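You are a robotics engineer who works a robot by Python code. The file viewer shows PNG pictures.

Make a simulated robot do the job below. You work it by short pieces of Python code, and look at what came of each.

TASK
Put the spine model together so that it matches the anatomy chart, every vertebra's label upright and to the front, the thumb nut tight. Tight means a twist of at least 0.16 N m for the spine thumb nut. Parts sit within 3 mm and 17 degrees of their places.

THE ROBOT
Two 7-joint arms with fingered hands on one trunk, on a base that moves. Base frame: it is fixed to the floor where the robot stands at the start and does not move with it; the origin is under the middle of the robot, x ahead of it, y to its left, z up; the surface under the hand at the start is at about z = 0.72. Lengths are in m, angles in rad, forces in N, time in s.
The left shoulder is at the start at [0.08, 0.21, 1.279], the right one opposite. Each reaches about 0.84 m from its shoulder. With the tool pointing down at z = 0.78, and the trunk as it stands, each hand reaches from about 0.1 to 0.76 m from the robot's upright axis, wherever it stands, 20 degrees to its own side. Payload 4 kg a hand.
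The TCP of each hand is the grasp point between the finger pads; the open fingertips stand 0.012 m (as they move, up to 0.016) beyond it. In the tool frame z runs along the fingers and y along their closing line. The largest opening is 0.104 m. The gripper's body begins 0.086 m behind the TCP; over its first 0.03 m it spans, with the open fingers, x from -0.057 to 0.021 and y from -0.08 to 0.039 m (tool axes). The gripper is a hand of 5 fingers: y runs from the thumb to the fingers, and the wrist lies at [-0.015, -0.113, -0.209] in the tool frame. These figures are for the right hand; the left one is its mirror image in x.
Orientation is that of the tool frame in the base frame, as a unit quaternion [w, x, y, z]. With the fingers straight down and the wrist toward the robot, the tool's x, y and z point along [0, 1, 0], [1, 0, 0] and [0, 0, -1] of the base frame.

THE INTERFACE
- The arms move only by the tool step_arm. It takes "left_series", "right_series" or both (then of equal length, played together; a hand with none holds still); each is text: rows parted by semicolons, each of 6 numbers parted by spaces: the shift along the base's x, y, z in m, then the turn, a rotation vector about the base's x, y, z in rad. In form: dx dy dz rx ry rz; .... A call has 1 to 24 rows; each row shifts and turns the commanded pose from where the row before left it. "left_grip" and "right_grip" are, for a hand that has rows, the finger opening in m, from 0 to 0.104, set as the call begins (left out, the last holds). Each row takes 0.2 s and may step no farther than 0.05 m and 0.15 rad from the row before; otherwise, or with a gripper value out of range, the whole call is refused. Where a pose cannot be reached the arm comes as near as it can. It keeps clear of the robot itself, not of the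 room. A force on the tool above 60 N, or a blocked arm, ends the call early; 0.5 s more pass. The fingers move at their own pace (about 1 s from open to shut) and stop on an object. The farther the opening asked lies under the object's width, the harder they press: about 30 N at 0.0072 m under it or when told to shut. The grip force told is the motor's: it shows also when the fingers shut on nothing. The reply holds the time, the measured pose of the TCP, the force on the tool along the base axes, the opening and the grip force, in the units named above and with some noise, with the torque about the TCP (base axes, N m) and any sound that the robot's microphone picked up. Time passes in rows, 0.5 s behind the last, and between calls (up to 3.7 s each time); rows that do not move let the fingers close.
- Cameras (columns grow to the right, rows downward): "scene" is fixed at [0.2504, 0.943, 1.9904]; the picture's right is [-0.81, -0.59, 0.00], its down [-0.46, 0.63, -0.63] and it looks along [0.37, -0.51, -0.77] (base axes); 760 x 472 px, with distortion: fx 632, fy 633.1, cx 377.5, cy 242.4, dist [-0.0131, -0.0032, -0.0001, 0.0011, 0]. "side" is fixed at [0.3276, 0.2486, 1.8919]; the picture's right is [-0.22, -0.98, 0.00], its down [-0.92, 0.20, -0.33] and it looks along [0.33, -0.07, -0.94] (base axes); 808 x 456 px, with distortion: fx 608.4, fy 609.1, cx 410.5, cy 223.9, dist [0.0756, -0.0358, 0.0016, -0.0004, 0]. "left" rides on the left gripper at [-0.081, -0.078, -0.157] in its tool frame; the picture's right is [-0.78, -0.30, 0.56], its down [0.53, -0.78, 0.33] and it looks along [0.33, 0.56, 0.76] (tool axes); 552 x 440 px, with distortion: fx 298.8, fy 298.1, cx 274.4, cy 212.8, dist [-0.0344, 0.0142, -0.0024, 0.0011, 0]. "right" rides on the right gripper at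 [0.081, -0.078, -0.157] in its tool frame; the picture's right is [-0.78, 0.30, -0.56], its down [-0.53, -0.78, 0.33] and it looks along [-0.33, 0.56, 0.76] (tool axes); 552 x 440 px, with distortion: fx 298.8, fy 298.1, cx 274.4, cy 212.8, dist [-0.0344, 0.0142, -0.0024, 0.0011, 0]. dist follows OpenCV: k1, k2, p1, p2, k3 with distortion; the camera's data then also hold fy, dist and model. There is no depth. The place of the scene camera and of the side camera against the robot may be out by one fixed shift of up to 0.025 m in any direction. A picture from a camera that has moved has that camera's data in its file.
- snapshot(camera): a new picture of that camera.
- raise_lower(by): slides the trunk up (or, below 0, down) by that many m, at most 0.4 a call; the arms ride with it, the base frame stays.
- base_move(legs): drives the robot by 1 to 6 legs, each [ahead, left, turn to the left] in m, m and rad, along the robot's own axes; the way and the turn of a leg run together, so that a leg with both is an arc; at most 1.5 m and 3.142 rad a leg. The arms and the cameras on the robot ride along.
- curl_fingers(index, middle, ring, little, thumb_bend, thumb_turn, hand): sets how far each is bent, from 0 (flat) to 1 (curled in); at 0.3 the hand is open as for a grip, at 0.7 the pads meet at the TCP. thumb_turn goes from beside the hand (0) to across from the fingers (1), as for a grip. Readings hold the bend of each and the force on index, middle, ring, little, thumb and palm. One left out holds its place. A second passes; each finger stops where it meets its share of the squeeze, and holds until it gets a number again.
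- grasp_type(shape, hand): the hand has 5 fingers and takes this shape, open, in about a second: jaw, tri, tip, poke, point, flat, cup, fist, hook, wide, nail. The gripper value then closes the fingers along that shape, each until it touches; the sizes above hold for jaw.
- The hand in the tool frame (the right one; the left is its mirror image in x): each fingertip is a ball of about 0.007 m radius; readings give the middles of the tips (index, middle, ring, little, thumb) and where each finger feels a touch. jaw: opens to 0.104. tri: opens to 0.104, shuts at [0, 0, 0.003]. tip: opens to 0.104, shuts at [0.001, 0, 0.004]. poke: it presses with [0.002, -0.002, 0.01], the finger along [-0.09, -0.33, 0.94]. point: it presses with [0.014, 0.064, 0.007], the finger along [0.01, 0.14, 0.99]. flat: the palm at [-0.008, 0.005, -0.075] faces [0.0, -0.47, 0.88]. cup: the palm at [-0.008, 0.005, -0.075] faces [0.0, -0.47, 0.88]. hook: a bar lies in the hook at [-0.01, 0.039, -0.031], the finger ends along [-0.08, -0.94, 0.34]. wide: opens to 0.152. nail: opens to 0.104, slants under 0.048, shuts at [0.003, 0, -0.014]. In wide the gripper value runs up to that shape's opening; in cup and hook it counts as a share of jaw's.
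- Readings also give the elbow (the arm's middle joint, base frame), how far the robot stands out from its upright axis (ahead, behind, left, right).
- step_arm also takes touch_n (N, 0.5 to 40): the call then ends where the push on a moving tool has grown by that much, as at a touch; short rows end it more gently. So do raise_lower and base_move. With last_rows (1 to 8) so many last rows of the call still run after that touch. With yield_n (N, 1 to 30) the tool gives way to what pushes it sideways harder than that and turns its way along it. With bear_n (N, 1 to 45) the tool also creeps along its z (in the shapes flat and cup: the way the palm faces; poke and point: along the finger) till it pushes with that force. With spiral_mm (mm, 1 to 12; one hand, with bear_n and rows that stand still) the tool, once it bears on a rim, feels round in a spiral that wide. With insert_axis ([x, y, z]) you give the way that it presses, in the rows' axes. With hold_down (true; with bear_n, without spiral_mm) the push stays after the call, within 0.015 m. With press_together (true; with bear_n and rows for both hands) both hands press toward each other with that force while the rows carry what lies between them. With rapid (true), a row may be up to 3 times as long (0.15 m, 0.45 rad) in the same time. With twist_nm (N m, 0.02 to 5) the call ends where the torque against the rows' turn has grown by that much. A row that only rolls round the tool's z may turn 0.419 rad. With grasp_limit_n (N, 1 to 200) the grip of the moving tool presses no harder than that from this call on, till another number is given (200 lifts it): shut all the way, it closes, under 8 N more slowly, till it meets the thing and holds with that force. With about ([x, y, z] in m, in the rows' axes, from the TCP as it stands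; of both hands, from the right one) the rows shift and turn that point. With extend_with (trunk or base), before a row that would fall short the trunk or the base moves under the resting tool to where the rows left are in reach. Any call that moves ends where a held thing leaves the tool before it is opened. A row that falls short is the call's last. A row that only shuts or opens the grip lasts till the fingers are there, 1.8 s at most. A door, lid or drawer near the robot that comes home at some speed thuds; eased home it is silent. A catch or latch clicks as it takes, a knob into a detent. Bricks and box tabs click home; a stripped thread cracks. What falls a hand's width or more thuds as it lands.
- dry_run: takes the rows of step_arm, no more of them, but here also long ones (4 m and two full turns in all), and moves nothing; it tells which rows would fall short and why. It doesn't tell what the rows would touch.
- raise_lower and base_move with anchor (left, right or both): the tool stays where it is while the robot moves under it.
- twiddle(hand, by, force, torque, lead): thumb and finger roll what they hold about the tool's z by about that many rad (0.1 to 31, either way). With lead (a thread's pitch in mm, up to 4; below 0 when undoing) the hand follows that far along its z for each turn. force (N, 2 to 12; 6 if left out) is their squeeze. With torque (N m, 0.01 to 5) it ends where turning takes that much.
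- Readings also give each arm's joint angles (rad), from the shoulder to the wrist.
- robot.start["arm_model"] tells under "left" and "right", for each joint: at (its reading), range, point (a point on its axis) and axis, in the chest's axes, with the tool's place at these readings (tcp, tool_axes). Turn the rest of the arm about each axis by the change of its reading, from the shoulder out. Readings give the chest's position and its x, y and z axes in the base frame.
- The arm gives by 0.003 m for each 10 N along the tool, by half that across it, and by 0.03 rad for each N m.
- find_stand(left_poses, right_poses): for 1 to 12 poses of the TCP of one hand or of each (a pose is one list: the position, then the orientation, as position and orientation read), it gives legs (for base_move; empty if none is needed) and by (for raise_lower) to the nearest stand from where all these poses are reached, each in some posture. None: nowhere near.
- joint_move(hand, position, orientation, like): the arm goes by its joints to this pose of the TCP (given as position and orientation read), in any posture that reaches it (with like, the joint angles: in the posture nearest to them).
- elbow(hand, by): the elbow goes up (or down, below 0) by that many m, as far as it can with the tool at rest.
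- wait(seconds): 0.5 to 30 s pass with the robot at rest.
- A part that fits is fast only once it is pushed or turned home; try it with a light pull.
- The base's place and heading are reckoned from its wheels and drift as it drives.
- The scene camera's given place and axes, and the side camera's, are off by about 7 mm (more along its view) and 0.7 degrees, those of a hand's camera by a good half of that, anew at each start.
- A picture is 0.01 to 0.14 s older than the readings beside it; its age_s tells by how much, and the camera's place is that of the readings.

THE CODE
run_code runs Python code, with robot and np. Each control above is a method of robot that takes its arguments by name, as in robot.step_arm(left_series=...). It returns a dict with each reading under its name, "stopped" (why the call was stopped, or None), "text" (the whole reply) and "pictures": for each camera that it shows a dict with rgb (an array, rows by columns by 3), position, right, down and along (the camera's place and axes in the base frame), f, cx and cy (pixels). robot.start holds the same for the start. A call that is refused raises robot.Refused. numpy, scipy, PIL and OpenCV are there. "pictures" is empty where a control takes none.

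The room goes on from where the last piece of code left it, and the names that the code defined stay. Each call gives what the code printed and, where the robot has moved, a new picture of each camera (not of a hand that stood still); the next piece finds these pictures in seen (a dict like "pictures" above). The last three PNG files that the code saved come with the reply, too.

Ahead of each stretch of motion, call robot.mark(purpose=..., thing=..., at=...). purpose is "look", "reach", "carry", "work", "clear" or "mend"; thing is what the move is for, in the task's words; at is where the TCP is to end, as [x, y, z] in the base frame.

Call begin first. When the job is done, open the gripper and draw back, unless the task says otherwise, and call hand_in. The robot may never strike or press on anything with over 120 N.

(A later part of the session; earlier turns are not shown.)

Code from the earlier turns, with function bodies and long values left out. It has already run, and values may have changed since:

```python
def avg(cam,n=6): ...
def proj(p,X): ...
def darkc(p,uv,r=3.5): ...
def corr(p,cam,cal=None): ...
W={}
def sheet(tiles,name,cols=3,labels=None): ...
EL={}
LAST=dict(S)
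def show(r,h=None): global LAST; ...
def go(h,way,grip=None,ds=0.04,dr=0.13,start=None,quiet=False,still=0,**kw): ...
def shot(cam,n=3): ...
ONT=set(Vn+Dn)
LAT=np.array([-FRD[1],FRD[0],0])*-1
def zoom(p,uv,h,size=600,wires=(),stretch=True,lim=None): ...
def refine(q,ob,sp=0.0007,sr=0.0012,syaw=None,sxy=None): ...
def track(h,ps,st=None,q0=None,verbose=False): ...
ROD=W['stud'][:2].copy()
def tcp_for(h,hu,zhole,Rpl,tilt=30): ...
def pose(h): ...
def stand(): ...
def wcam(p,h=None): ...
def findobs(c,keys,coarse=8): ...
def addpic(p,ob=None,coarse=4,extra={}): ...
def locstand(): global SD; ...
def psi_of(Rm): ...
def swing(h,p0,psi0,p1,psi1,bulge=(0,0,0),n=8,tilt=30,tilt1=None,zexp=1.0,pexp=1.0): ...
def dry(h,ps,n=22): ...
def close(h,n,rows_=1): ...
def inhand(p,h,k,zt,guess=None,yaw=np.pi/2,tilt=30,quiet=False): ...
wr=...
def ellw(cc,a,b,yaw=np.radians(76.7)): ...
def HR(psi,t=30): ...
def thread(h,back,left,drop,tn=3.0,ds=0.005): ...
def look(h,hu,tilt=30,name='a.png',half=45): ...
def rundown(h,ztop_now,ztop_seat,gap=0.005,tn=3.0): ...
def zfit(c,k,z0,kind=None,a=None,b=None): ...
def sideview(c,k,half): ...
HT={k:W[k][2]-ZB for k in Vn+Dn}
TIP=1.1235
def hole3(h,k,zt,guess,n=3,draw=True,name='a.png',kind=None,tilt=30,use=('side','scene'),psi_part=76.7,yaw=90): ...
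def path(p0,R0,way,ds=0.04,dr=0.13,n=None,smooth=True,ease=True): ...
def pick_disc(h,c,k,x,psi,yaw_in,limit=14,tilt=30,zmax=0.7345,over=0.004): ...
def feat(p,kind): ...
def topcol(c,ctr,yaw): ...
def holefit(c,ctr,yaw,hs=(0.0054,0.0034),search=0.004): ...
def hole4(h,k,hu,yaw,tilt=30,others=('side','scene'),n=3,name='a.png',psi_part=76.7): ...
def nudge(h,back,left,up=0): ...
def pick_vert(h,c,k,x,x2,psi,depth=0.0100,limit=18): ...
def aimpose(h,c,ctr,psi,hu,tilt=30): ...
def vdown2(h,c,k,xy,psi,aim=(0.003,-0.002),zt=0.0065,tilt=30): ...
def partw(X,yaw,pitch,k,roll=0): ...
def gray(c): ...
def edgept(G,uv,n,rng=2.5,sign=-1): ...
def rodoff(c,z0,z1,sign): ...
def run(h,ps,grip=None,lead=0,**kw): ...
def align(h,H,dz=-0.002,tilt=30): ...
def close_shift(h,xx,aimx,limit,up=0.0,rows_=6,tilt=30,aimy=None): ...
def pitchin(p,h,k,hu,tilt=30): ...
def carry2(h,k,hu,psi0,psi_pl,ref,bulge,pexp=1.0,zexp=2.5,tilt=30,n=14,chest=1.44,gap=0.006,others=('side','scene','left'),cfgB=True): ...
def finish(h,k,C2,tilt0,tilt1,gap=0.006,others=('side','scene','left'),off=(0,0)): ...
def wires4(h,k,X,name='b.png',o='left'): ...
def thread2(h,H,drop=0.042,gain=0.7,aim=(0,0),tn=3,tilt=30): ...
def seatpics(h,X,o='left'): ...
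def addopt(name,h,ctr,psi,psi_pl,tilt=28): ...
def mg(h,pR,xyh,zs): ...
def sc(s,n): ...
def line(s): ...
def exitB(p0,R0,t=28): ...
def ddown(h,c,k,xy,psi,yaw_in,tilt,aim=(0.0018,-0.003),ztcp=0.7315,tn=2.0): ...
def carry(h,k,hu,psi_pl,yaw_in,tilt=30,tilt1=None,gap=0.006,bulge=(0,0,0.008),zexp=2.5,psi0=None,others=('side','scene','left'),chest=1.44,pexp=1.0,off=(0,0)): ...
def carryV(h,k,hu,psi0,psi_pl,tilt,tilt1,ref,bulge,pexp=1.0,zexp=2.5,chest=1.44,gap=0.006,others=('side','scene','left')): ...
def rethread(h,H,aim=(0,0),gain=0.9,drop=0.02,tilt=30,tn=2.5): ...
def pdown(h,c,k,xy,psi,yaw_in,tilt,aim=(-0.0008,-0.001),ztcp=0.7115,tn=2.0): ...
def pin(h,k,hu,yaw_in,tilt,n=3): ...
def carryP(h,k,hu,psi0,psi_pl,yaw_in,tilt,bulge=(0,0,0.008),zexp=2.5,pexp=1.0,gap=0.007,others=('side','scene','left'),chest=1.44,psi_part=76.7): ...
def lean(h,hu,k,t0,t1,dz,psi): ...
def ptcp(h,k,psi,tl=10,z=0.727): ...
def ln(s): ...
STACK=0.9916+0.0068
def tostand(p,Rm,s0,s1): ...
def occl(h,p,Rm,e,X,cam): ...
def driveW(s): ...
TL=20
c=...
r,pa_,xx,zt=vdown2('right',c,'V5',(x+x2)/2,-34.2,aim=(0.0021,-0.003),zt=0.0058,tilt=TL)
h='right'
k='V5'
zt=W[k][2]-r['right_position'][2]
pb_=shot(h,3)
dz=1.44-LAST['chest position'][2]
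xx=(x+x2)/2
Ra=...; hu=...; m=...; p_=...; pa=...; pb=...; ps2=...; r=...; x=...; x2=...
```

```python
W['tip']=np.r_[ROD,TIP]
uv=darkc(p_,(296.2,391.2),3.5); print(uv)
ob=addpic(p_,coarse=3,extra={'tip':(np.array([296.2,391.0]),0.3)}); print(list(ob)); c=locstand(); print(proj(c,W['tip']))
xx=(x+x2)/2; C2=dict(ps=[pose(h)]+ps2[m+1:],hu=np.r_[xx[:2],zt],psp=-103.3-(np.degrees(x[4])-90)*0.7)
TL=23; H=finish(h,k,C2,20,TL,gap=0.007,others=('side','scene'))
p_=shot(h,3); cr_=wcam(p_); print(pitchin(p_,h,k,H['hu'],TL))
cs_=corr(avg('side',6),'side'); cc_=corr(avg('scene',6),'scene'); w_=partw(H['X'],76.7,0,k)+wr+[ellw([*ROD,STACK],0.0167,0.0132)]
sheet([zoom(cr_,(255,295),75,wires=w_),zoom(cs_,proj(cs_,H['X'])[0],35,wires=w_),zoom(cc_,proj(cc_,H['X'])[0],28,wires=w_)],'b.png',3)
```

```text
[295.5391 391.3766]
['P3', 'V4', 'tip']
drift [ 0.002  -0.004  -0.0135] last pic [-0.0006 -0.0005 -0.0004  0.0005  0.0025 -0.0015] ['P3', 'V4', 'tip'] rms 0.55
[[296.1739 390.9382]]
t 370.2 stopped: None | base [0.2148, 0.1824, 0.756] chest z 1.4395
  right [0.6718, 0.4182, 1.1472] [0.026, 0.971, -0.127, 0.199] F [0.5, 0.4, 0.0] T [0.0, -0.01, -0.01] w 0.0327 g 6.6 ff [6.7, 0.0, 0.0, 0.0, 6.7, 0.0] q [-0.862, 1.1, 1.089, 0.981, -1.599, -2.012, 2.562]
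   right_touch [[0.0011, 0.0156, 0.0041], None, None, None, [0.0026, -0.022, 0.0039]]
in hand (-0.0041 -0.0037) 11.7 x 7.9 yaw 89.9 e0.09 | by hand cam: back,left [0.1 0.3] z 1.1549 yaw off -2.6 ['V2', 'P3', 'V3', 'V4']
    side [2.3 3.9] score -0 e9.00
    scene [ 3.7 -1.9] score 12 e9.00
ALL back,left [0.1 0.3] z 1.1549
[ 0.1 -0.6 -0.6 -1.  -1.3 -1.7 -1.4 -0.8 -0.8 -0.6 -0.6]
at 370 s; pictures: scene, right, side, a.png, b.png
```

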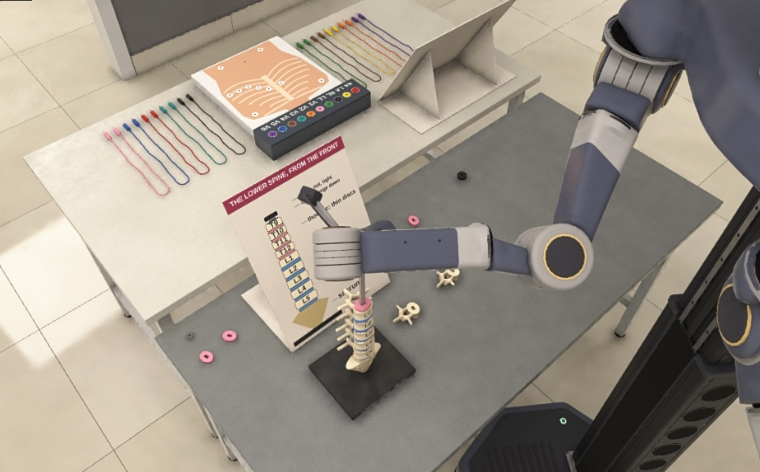

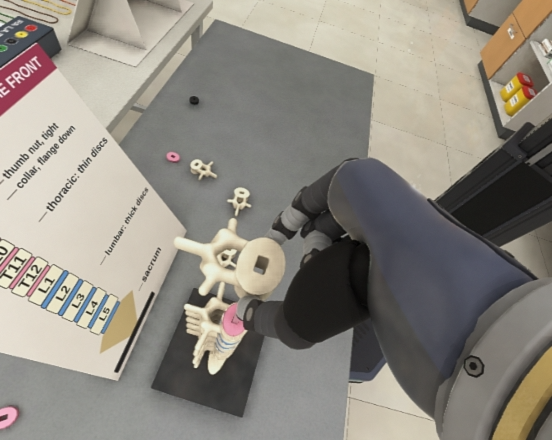

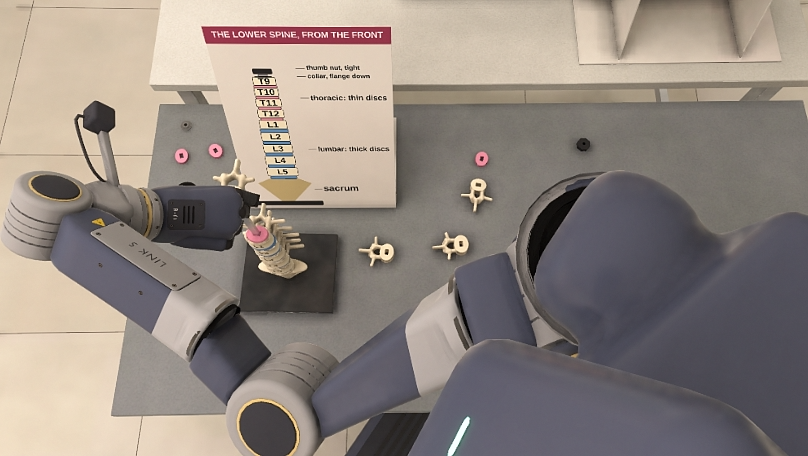

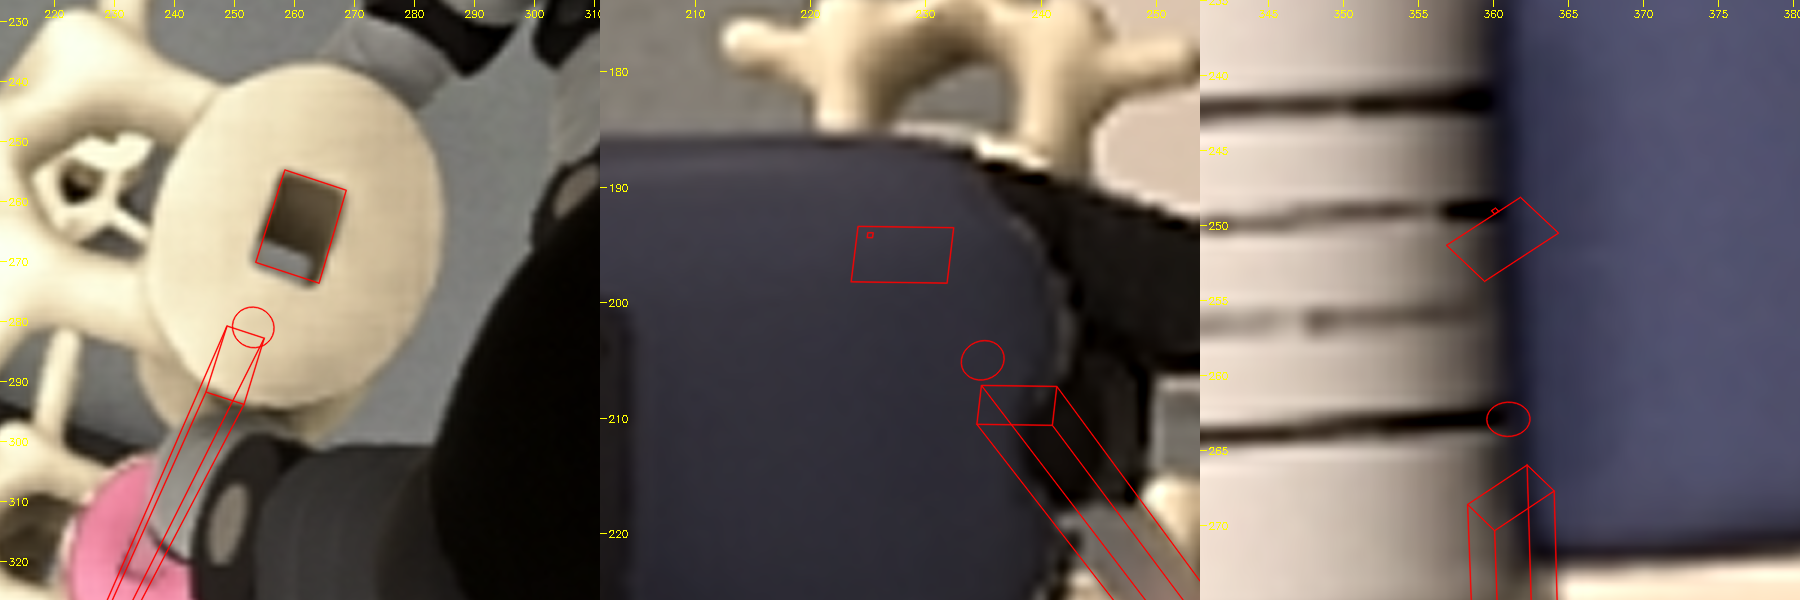

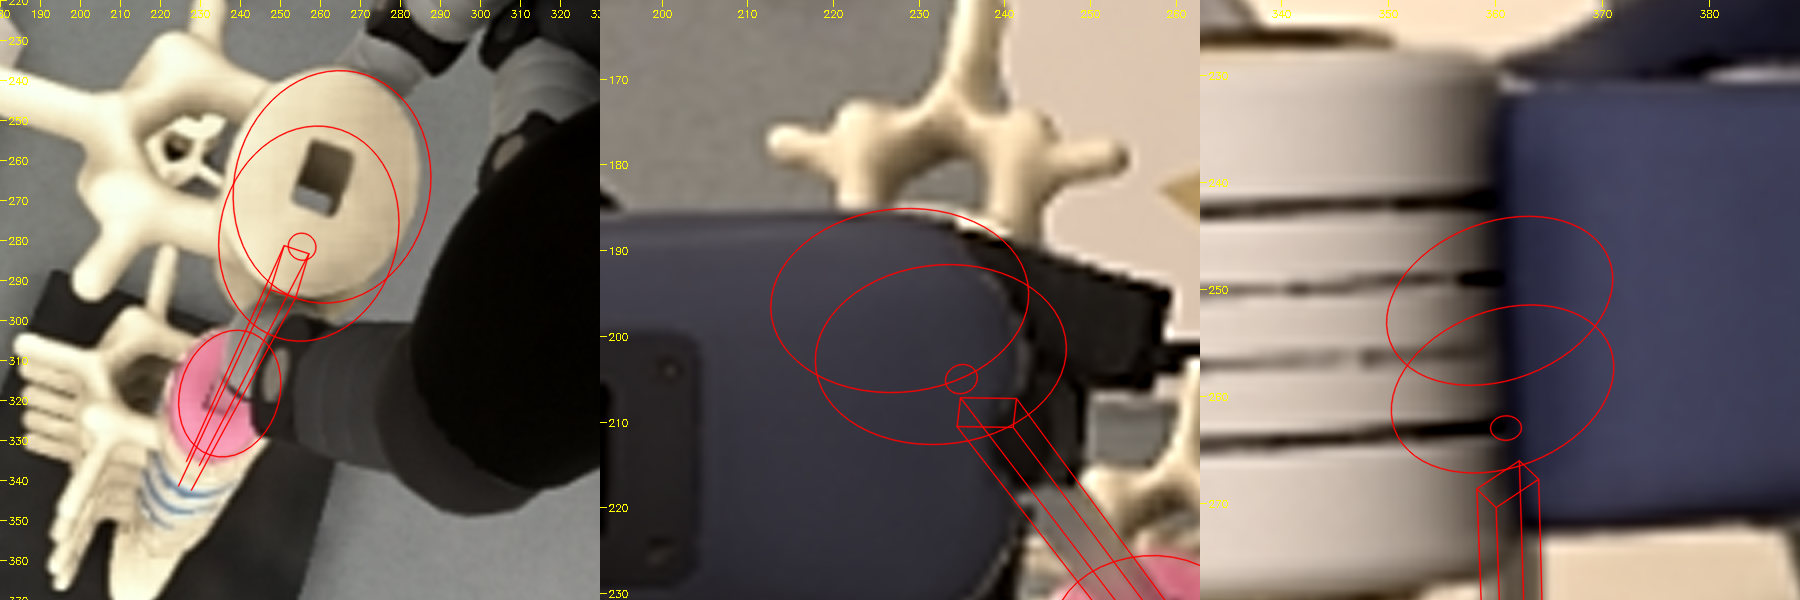

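```python
import inspect, types
names=[n for n,v in globals().items() if isinstance(v,types.FunctionType)]
import dis
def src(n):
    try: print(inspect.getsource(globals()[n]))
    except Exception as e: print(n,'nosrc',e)
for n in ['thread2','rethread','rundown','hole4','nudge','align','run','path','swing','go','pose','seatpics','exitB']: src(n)
```

```text
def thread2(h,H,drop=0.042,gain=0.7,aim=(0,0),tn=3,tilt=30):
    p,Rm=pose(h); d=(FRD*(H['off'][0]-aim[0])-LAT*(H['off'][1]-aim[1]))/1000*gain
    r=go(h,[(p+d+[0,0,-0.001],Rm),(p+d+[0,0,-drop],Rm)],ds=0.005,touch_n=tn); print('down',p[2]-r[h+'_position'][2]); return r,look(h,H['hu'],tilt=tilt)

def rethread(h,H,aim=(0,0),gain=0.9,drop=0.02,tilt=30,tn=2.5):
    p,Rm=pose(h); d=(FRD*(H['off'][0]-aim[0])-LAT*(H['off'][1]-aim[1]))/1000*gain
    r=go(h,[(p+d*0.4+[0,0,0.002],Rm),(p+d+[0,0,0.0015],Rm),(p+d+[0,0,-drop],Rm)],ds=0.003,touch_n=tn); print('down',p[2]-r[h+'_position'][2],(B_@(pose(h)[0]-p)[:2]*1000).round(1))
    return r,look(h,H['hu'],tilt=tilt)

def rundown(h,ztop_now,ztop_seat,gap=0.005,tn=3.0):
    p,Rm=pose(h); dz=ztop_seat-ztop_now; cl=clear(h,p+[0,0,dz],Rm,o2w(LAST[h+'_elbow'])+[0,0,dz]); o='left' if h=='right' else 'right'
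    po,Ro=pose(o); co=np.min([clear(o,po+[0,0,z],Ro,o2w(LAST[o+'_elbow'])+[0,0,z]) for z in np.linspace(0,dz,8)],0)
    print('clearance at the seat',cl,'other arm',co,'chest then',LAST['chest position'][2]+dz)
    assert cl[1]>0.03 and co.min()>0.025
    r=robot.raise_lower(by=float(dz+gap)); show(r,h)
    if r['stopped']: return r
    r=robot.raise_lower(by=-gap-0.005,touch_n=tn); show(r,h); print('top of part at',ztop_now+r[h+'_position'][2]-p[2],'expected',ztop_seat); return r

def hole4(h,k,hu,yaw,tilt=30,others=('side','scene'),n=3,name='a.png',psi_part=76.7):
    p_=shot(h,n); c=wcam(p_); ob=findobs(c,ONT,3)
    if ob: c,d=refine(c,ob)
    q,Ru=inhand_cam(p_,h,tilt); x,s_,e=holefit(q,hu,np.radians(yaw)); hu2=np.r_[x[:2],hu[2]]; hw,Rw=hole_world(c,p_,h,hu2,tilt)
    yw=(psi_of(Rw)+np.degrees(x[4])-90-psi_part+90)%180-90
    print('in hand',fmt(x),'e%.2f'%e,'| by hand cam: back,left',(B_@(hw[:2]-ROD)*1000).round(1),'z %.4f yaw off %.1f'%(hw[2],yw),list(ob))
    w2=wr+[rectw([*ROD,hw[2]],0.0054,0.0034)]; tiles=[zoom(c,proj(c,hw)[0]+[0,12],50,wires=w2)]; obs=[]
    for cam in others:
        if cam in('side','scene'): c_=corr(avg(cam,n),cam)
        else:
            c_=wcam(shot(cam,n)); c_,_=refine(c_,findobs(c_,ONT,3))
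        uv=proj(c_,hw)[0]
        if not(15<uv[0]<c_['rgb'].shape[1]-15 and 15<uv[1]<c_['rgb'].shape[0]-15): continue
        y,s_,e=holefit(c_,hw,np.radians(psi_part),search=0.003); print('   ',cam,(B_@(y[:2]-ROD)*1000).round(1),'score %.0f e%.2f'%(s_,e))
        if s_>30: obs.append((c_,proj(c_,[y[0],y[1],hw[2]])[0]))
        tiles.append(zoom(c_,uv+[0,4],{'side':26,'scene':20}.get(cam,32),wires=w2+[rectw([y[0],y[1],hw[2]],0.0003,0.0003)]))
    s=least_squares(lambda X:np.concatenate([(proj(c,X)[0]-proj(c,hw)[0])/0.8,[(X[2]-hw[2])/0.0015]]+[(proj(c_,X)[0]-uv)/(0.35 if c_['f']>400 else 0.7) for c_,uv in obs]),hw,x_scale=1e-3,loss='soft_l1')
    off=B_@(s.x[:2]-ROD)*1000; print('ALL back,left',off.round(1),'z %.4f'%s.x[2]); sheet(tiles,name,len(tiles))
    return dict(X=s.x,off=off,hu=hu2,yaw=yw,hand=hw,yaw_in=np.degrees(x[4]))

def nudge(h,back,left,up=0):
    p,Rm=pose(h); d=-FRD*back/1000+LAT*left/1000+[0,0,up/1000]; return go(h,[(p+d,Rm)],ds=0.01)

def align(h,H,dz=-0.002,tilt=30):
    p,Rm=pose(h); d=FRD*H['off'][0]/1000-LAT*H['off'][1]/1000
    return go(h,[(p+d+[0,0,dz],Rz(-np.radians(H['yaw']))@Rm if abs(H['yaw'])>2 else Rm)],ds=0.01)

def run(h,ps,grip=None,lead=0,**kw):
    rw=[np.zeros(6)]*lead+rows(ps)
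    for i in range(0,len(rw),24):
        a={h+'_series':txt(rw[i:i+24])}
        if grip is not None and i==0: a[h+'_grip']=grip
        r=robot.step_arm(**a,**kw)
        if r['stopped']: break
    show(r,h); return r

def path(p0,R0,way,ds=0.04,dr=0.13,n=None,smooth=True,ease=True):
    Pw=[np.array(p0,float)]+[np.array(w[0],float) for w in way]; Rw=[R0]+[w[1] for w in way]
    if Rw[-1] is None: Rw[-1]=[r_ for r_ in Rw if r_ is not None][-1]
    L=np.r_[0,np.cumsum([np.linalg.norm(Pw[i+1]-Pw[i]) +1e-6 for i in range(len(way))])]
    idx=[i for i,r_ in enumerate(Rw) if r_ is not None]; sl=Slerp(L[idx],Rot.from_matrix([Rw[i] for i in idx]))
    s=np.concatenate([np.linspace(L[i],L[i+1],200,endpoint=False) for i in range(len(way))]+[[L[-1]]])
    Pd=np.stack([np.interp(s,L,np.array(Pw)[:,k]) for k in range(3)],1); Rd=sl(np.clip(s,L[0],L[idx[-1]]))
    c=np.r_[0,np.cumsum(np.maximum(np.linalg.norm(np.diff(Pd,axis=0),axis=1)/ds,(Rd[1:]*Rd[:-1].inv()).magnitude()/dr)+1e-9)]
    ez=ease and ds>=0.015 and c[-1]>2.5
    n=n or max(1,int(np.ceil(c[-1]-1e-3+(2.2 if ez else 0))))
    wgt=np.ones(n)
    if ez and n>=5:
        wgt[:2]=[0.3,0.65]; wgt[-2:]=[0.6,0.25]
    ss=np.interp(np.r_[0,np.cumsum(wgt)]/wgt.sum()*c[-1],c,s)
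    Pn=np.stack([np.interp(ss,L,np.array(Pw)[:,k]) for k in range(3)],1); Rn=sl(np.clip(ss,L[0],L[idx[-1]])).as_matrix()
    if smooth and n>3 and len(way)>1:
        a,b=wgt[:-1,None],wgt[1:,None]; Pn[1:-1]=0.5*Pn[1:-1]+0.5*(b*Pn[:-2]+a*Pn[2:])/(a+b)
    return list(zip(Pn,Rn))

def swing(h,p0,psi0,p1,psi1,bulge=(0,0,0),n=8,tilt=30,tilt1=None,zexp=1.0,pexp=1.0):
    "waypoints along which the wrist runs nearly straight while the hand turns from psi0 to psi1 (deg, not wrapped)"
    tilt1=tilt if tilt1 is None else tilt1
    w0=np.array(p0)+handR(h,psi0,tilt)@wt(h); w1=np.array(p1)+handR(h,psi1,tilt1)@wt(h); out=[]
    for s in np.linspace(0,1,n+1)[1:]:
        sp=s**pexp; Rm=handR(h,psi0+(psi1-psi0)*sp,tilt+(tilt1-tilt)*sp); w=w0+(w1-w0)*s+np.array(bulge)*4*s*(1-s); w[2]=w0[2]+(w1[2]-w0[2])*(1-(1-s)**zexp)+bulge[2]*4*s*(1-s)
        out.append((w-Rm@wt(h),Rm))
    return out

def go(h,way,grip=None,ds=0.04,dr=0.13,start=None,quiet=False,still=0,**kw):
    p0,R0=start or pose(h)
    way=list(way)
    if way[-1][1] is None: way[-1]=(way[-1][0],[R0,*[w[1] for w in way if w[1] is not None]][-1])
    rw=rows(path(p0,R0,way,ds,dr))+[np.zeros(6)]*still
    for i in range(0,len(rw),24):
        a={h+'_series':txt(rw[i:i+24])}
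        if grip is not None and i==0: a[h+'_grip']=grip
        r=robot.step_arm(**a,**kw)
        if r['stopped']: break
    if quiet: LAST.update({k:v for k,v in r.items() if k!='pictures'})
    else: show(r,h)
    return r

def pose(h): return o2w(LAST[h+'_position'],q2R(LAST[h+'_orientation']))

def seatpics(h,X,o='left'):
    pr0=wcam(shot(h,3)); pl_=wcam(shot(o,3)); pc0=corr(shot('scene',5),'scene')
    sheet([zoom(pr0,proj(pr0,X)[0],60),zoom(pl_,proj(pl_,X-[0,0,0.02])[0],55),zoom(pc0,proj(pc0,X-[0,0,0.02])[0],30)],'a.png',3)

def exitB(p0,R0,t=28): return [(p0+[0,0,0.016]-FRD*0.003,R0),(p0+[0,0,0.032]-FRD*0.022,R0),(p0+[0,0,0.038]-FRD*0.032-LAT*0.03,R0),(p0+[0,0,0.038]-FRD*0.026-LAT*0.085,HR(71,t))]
at 370 s; pictures: none, as the robot has not moved
```

```python
print(H, TL, k)
print(pose('right')[0], psi_of(pose('right')[1]))
r,hw=thread2('right',H,tilt=TL,aim=(-0.4,0))
print(hw)
```

```text
{'X': array([0.677 , 0.4174, 1.1549]), 'off': array([0.1061, 0.2974]), 'hu': array([-0.0041, -0.0037,  0.0075]), 'yaw': np.float64(-2.552800451506812), 'hand': array([0.677 , 0.4174, 1.1549]), 'yaw_in': np.float64(89.86781400321992)} 23 V5
[0.6738 0.4143 1.1472] -105.67769674245956
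t 372.2 stopped: stopped in row 7 (right hand): the force on the tool changed by as much as was asked; the commanded pose now lies on the row's line, as far along as the tool got | base [0.2148, 0.1824, 0.756] chest z 1.4401
  right [0.6702, 0.417, 1.1208] [0.025, 0.972, -0.127, 0.197] F [-0.9, -0.1, 0.2] T [0.01, 0.0, -0.03] w 0.0327 g 6.9 ff [6.7, 0.0, 0.0, 0.0, 6.6, 0.0] q [-0.887, 1.121, 1.241, 0.948, -1.679, -1.915, 2.62]
   right_touch [[0.0014, 0.0174, 0.0044], None, None, None, [0.0009, -0.022, 0.0047]]
down 0.02639999999999998
hole top [0.6764 0.4158 1.1281] back,left mm [-0.2 -1.3]
[0.6764 0.4158 1.1281]
at 372 s; pictures: scene, right, side, a.png
```

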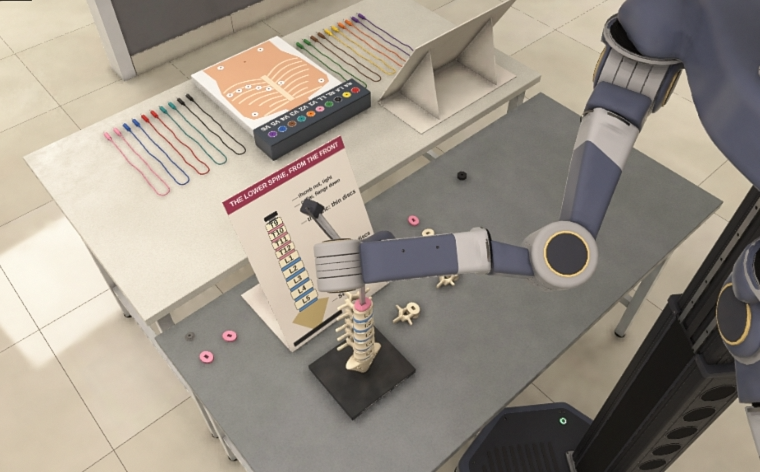

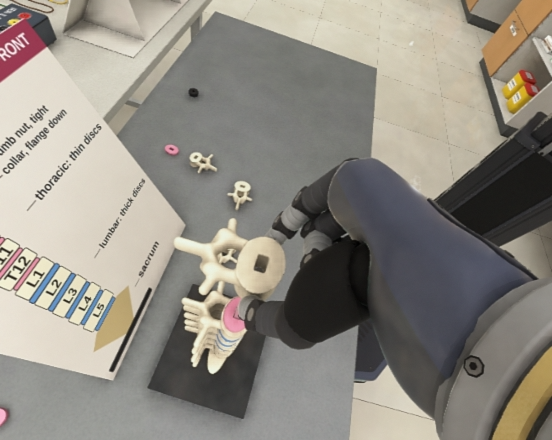

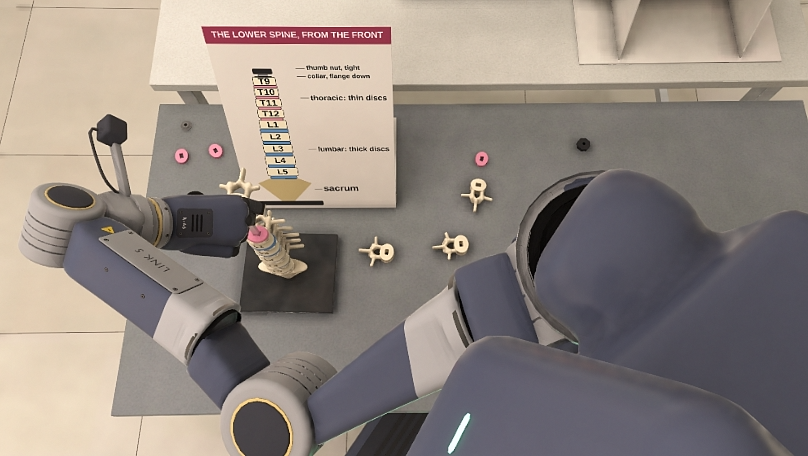

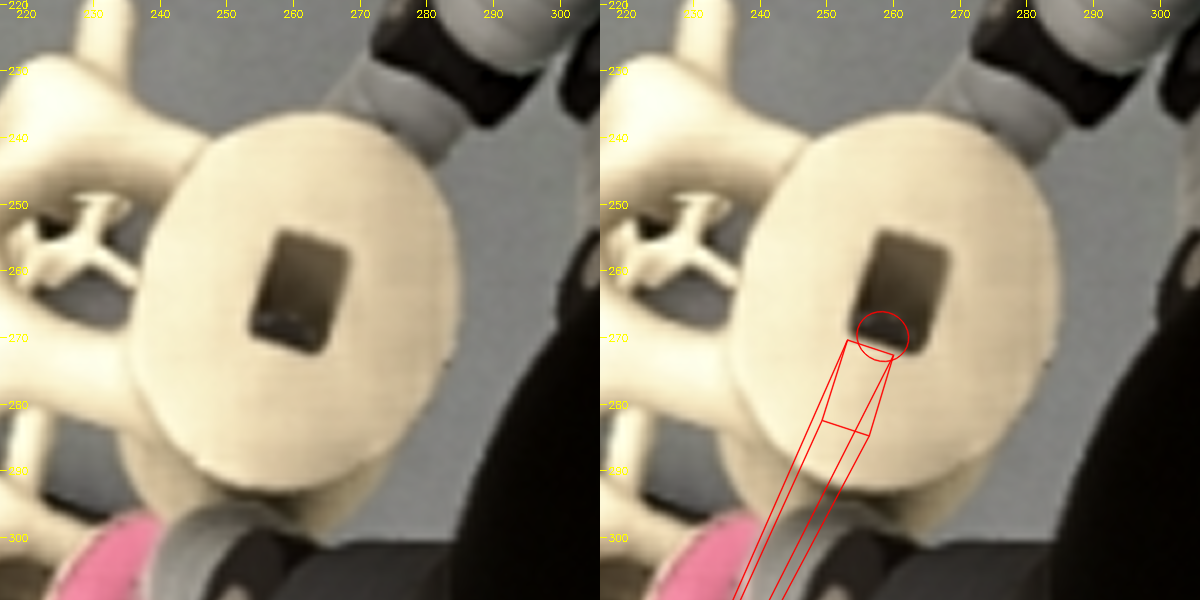

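```python
print(HT)
H=hole4('right','V5',H['hu'],H['yaw_in'],tilt=TL,others=())
print(pitchin(shot('right',3),'right','V5',H['hu'],TL))
print(psi_of(pose('right')[1]))
```

```text
{'V1': np.float64(0.02589256178801458), 'V2': np.float64(0.02098148172186154), 'V3': np.float64(0.020824395254942174), 'V4': np.float64(0.019257340427239034), 'V5': np.float64(0.022629832411368622), 'V6': np.float64(0.025338916106267706), 'V7': np.float64(0.02614591505988384), 'V8': np.float64(0.024933576116814904), 'V9': np.float64(0.0245472440958725), 'B1': np.float64(0.010153348810196472), 'B2': np.float64(0.010212770034170426), 'B3': np.float64(0.01039882098461098), 'B4': np.float64(0.009937705086925597), 'B5': np.float64(0.010185837720648738), 'P1': np.float64(0.006853717950724203), 'P2': np.float64(0.006712559915543648), 'P3': np.float64(0.006621552383584417), 'P4': np.float64(0.0069921411405461376)}
in hand (-0.0043 -0.0030) 11.8 x 7.9 yaw 92.5 e0.08 | by hand cam: back,left [ 0.  -2.1] z 1.1280 yaw off 0.0 ['P3', 'V3', 'V4']
ALL back,left [ 0.  -2.1] z 1.1280
[-0.1 -0.5 -0.4 -1.1 -0.3  1.  -1.9 -1.1 -0.7 -0.6 -0.7]
-105.64648603053942
at 372 s; pictures: a.png
```

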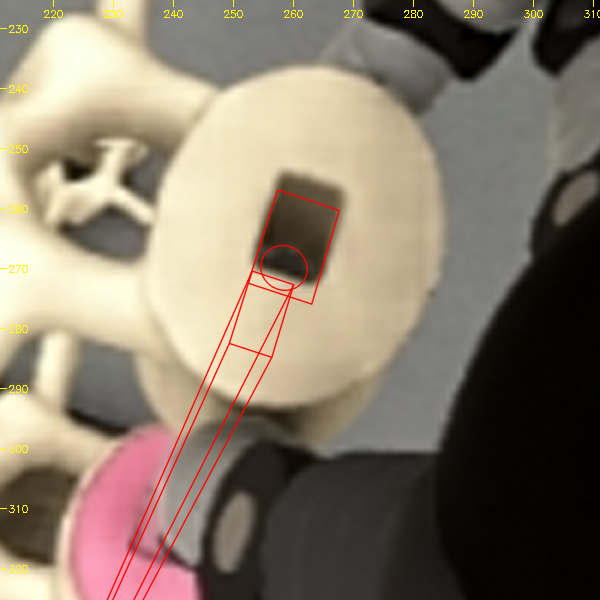

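```python
r,hw=rethread('right',H,tilt=TL,drop=0.016)
print(hw)
```

```text
t 373.4 stopped: stopped in row 4 (right hand): the force on the tool changed by as much as was asked; the commanded pose now lies on the row's line, as far along as the tool got | base [0.2148, 0.1824, 0.756] chest z 1.4401
  right [0.6702, 0.4186, 1.1203] [0.025, 0.972, -0.127, 0.197] F [-0.1, 0.4, -1.2] T [0.02, -0.02, -0.03] w 0.0327 g 7.4 ff [6.9, 0.0, 0.1, 0.0, 6.8, 0.1] q [-0.885, 1.121, 1.237, 0.939, -1.676, -1.916, 2.625]
   right_touch [[0.0006, 0.0179, 0.0043], None, None, None, [0.0012, -0.0211, 0.0033]]
down 0.0004999999999999449 [-0.3  1.6]
hole top [0.6758 0.4166 1.1278] back,left mm [-0.9 -0.7]
[0.6758 0.4166 1.1278]
at 373 s; pictures: scene, side, a.png
```

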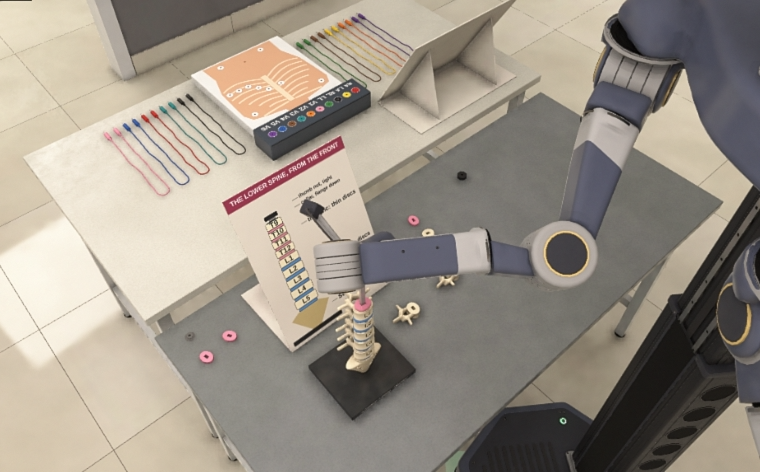

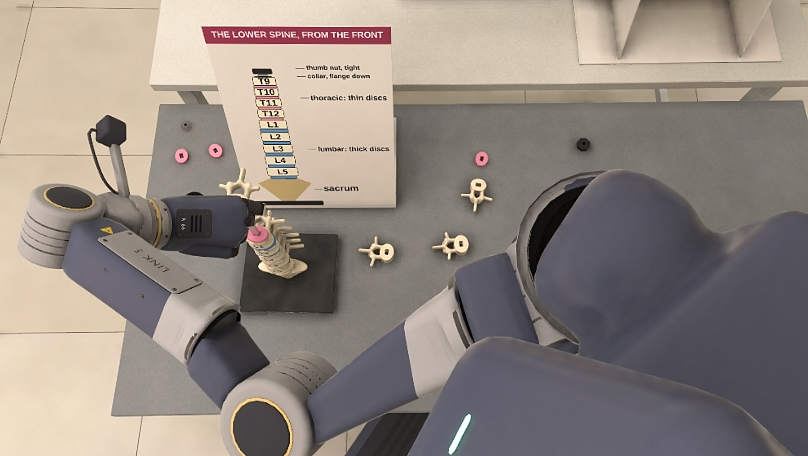

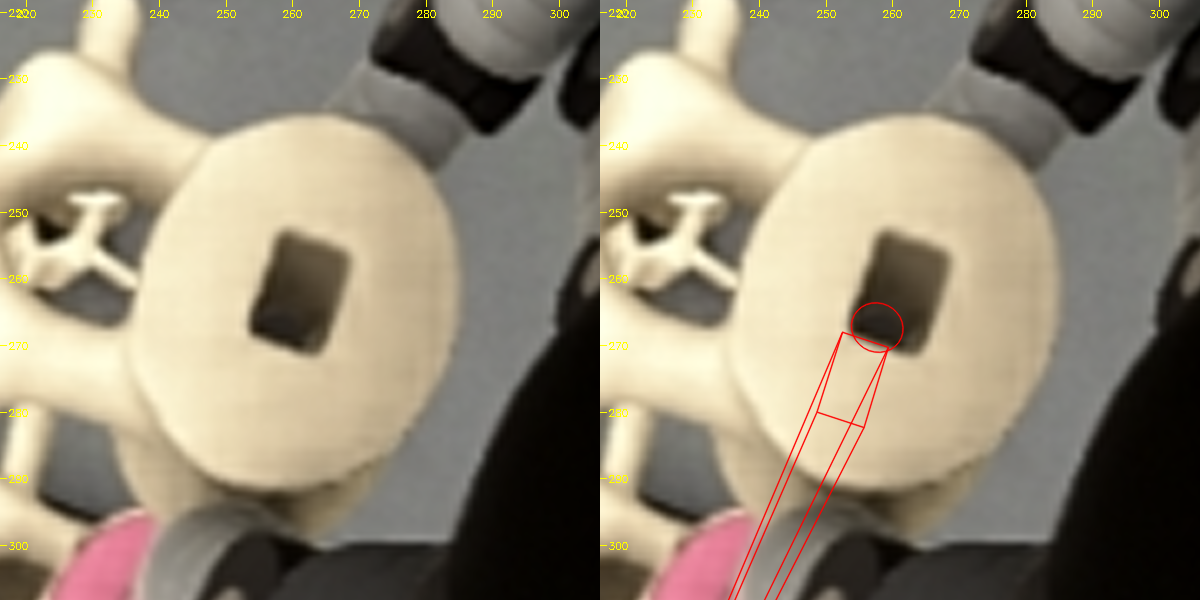

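```python
H=hole4('right','V5',H['hu'],H['yaw_in'],tilt=TL,others=(),n=8)
print(pitchin(shot('right',3),'right','V5',H['hu'],TL))
pr=shot('right',10); c=wcam(pr); c,d=refine(c,findobs(c,ONT,3))
im=pr['rgb'].astype(float)
import cv2
from PIL import Image
sub=im[246:280,246:276]; sub=np.clip((sub/255)**0.55*330-40,0,255).astype(np.uint8)
Image.fromarray(cv2.resize(sub,None,fx=24,fy=24,interpolation=cv2.INTER_CUBIC)).save('b.png')
print(proj(c,[*ROD,TIP]))
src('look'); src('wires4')
```

```text
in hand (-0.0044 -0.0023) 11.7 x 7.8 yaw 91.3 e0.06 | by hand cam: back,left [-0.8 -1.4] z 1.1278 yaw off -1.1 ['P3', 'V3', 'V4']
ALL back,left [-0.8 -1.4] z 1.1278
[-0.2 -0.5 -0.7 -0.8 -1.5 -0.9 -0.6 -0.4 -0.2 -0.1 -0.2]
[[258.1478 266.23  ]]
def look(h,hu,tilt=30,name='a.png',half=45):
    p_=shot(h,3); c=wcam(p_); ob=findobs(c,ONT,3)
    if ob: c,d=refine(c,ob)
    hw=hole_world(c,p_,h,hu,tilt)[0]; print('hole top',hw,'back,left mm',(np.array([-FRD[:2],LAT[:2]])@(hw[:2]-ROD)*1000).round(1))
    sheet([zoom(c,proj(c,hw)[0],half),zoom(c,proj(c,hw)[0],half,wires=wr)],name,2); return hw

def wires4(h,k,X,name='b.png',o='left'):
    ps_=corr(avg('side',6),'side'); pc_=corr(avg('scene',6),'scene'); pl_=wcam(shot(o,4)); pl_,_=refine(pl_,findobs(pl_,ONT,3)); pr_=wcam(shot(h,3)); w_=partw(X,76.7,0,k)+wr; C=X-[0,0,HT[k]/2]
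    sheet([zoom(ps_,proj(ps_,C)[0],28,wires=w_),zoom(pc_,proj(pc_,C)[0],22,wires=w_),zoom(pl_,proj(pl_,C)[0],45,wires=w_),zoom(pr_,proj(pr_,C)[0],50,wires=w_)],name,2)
at 373 s; pictures: a.png, b.png
```

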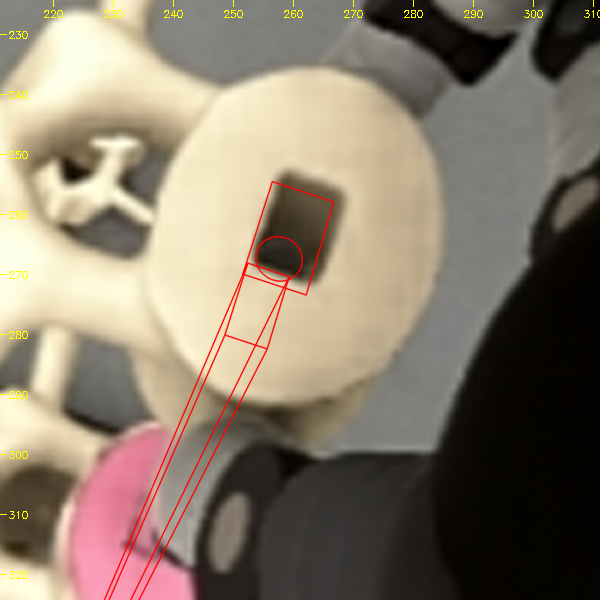

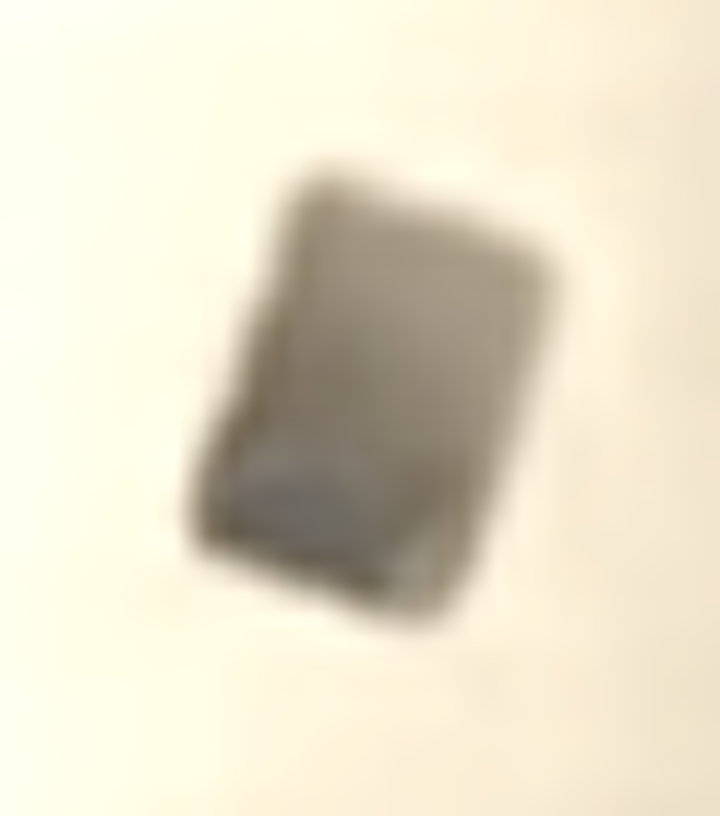

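```python
r=nudge('right',0.8,1.5,3.0)
H=hole4('right','V5',H['hu'],H['yaw_in'],tilt=TL,others=(),n=5)
```

```text
t 374.8 stopped: None | base [0.2148, 0.1824, 0.756] chest z 1.4401
  right [0.6717, 0.4192, 1.1235] [0.025, 0.972, -0.127, 0.197] F [0.4, 0.0, -0.2] T [0.0, 0.02, 0.06] w 0.0327 g 6.8 ff [6.8, 0.0, 0.0, 0.1, 6.8, 0.1] q [-0.878, 1.126, 1.232, 0.934, -1.677, -1.92, 2.621]
   right_touch [[0.0012, 0.0172, 0.0044], None, None, None, [0.001, -0.0206, 0.0043]]
in hand (-0.0046 -0.0024) 11.7 x 8.0 yaw 91.4 e0.06 | by hand cam: back,left [ 0.8 -0.2] z 1.1308 yaw off -1.1 ['P3', 'V3', 'V4']
ALL back,left [ 0.8 -0.2] z 1.1308
at 375 s; pictures: scene, side, a.png
```

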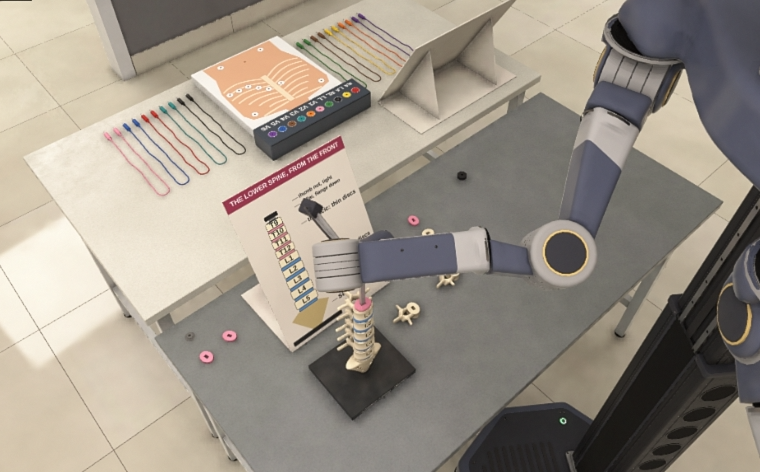

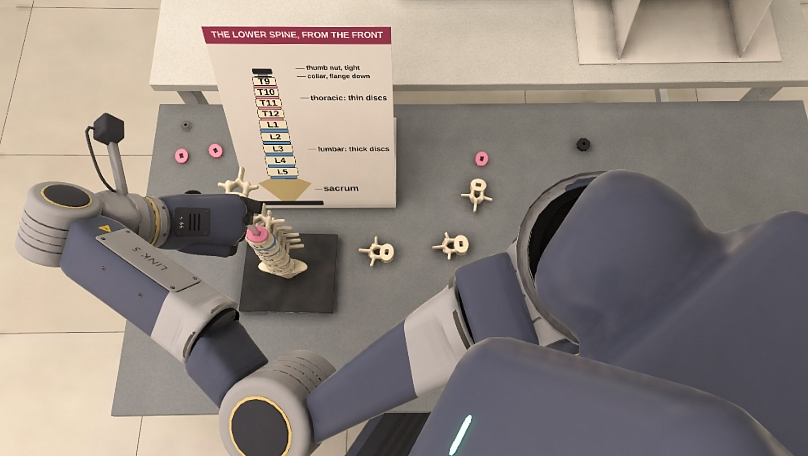

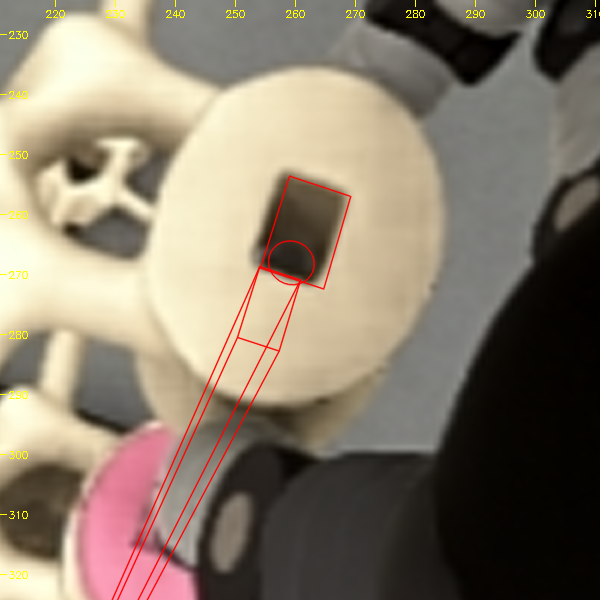

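```python
p,Rm=pose('right')
r=go('right',[(p+[0,0,-0.02]+LAT*0.0002,Rm)],ds=0.004,touch_n=3)
print('down',p[2]-pose('right')[0][2]); hw=look('right',H['hu'],tilt=TL)
```

```text
t 376.2 stopped: None | base [0.2148, 0.1824, 0.756] chest z 1.4399
  right [0.6711, 0.4196, 1.1033] [0.025, 0.972, -0.127, 0.197] F [-0.1, -0.2, -0.5] T [-0.01, 0.02, 0.02] w 0.0327 g 7.1 ff [6.7, 0.1, 0.0, 0.0, 6.8, 0.1] q [-0.867, 1.098, 1.243, 0.897, -1.649, -1.894, 2.663]
   right_touch [[0.0007, 0.0169, 0.0039], None, None, None, [0.0015, -0.0208, 0.0043]]
down 0.020199999999999996
hole top [0.6775 0.4169 1.1108] back,left mm [ 0.7 -0.1]
at 376 s; pictures: scene, right, side, a.png
```

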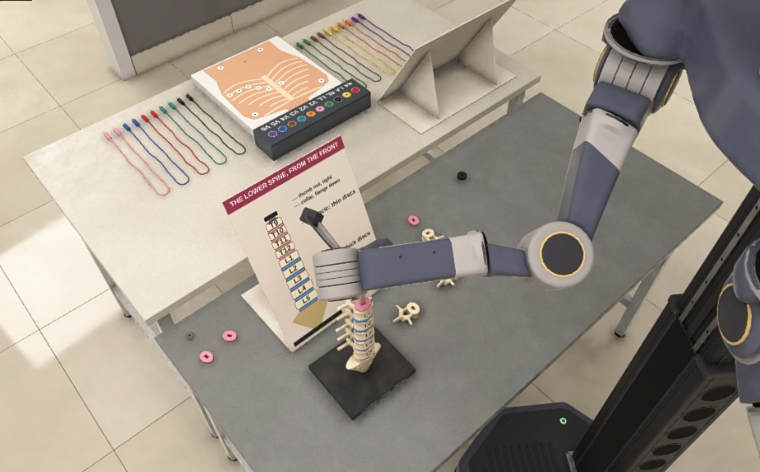

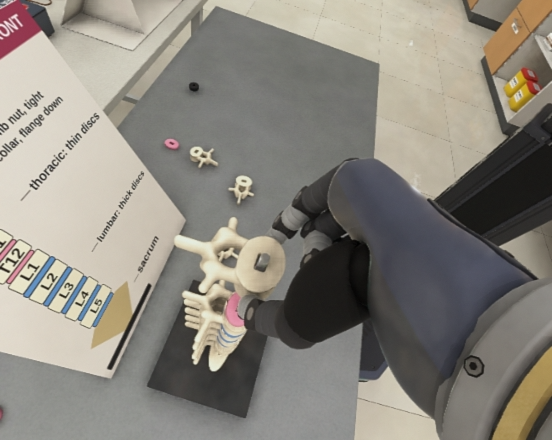

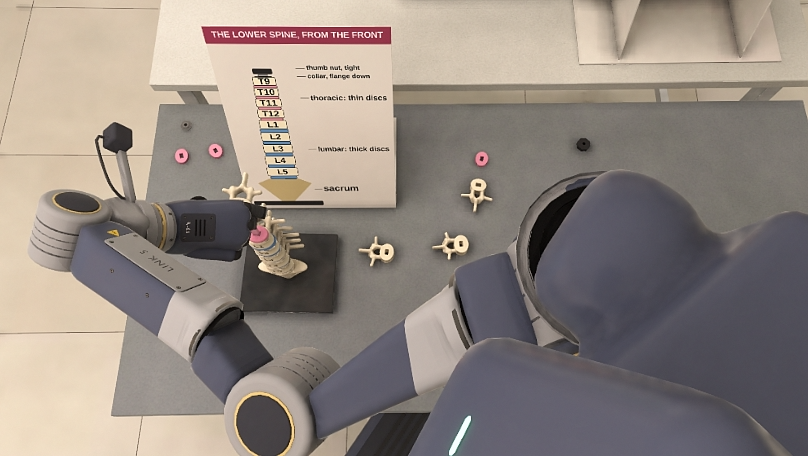

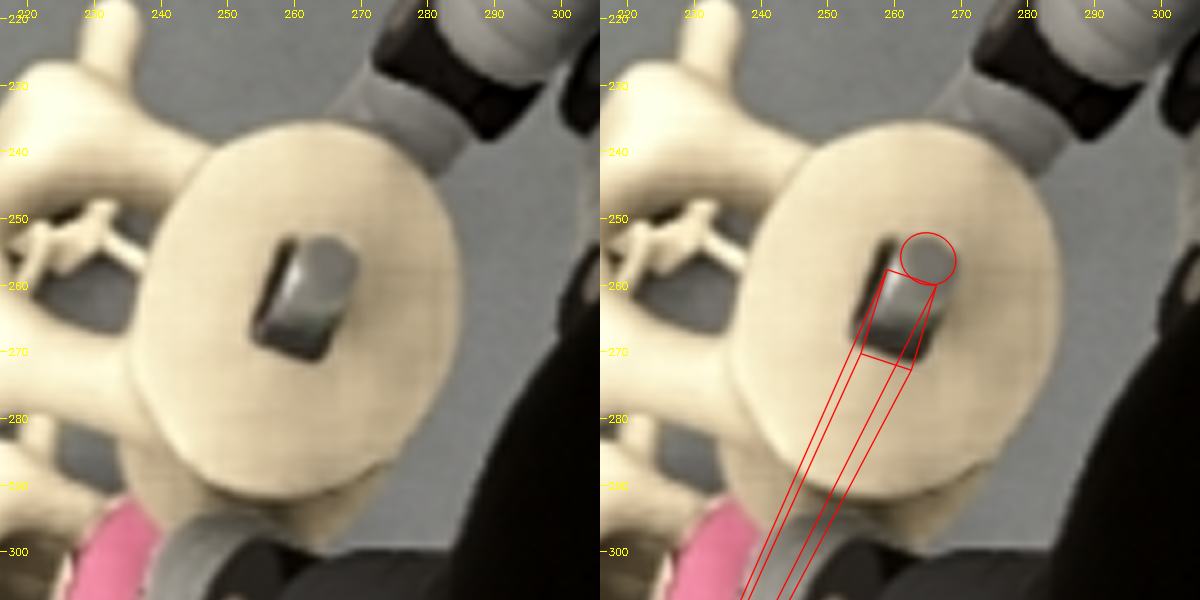

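```python
r=rundown('right',hw[2],STACK+HT['V5'])
hw=look('right',H['hu'],tilt=TL,half=70)
```

```text
clearance at the seat [0.0106 0.253  0.2923] other arm [0.5083 0.6897 0.3065] chest then 1.3500951543747022
t 377.8 stopped: None | base [0.2148, 0.1824, 0.756] chest z 1.3557
  right [0.6712, 0.4198, 1.02] [0.025, 0.972, -0.126, 0.199] F [-0.5, 1.5, 0.3] T [-0.03, 0.02, 0.05] w 0.0327 g 7.3 ff [6.1, 0.0, 0.0, 0.1, 7.3, 0.0] q [-0.869, 1.103, 1.253, 0.901, -1.662, -1.888, 2.66]
   right_touch [[0.0011, 0.0165, 0.0031], None, None, None, [0.0007, -0.0219, 0.0044]]
t 378.9 stopped: the force on the tool changed by as much as was asked; the commanded pose is now the measured one | base [0.2148, 0.1824, 0.756] chest z 1.3522
  right [0.6705, 0.4207, 1.0138] [0.025, 0.972, -0.127, 0.198] F [-0.9, 1.2, 0.9] T [0.0, 0.0, -0.01] w 0.033 g 6.7 ff [7.1, 0.0, 0.0, 0.1, 7.4, 0.0] q [-0.867, 1.101, 1.251, 0.894, -1.658, -1.89, 2.665]
   right_touch [[0.001, 0.0162, 0.0042], None, None, None, [0.0014, -0.0211, 0.0041]]
top of part at 1.0213346780366663 expected 1.0210298324113687
hole top [0.6764 0.418  1.0216] back,left mm [-0.6  0.7]
at 379 s; pictures: scene, right, left, side, a.png
```

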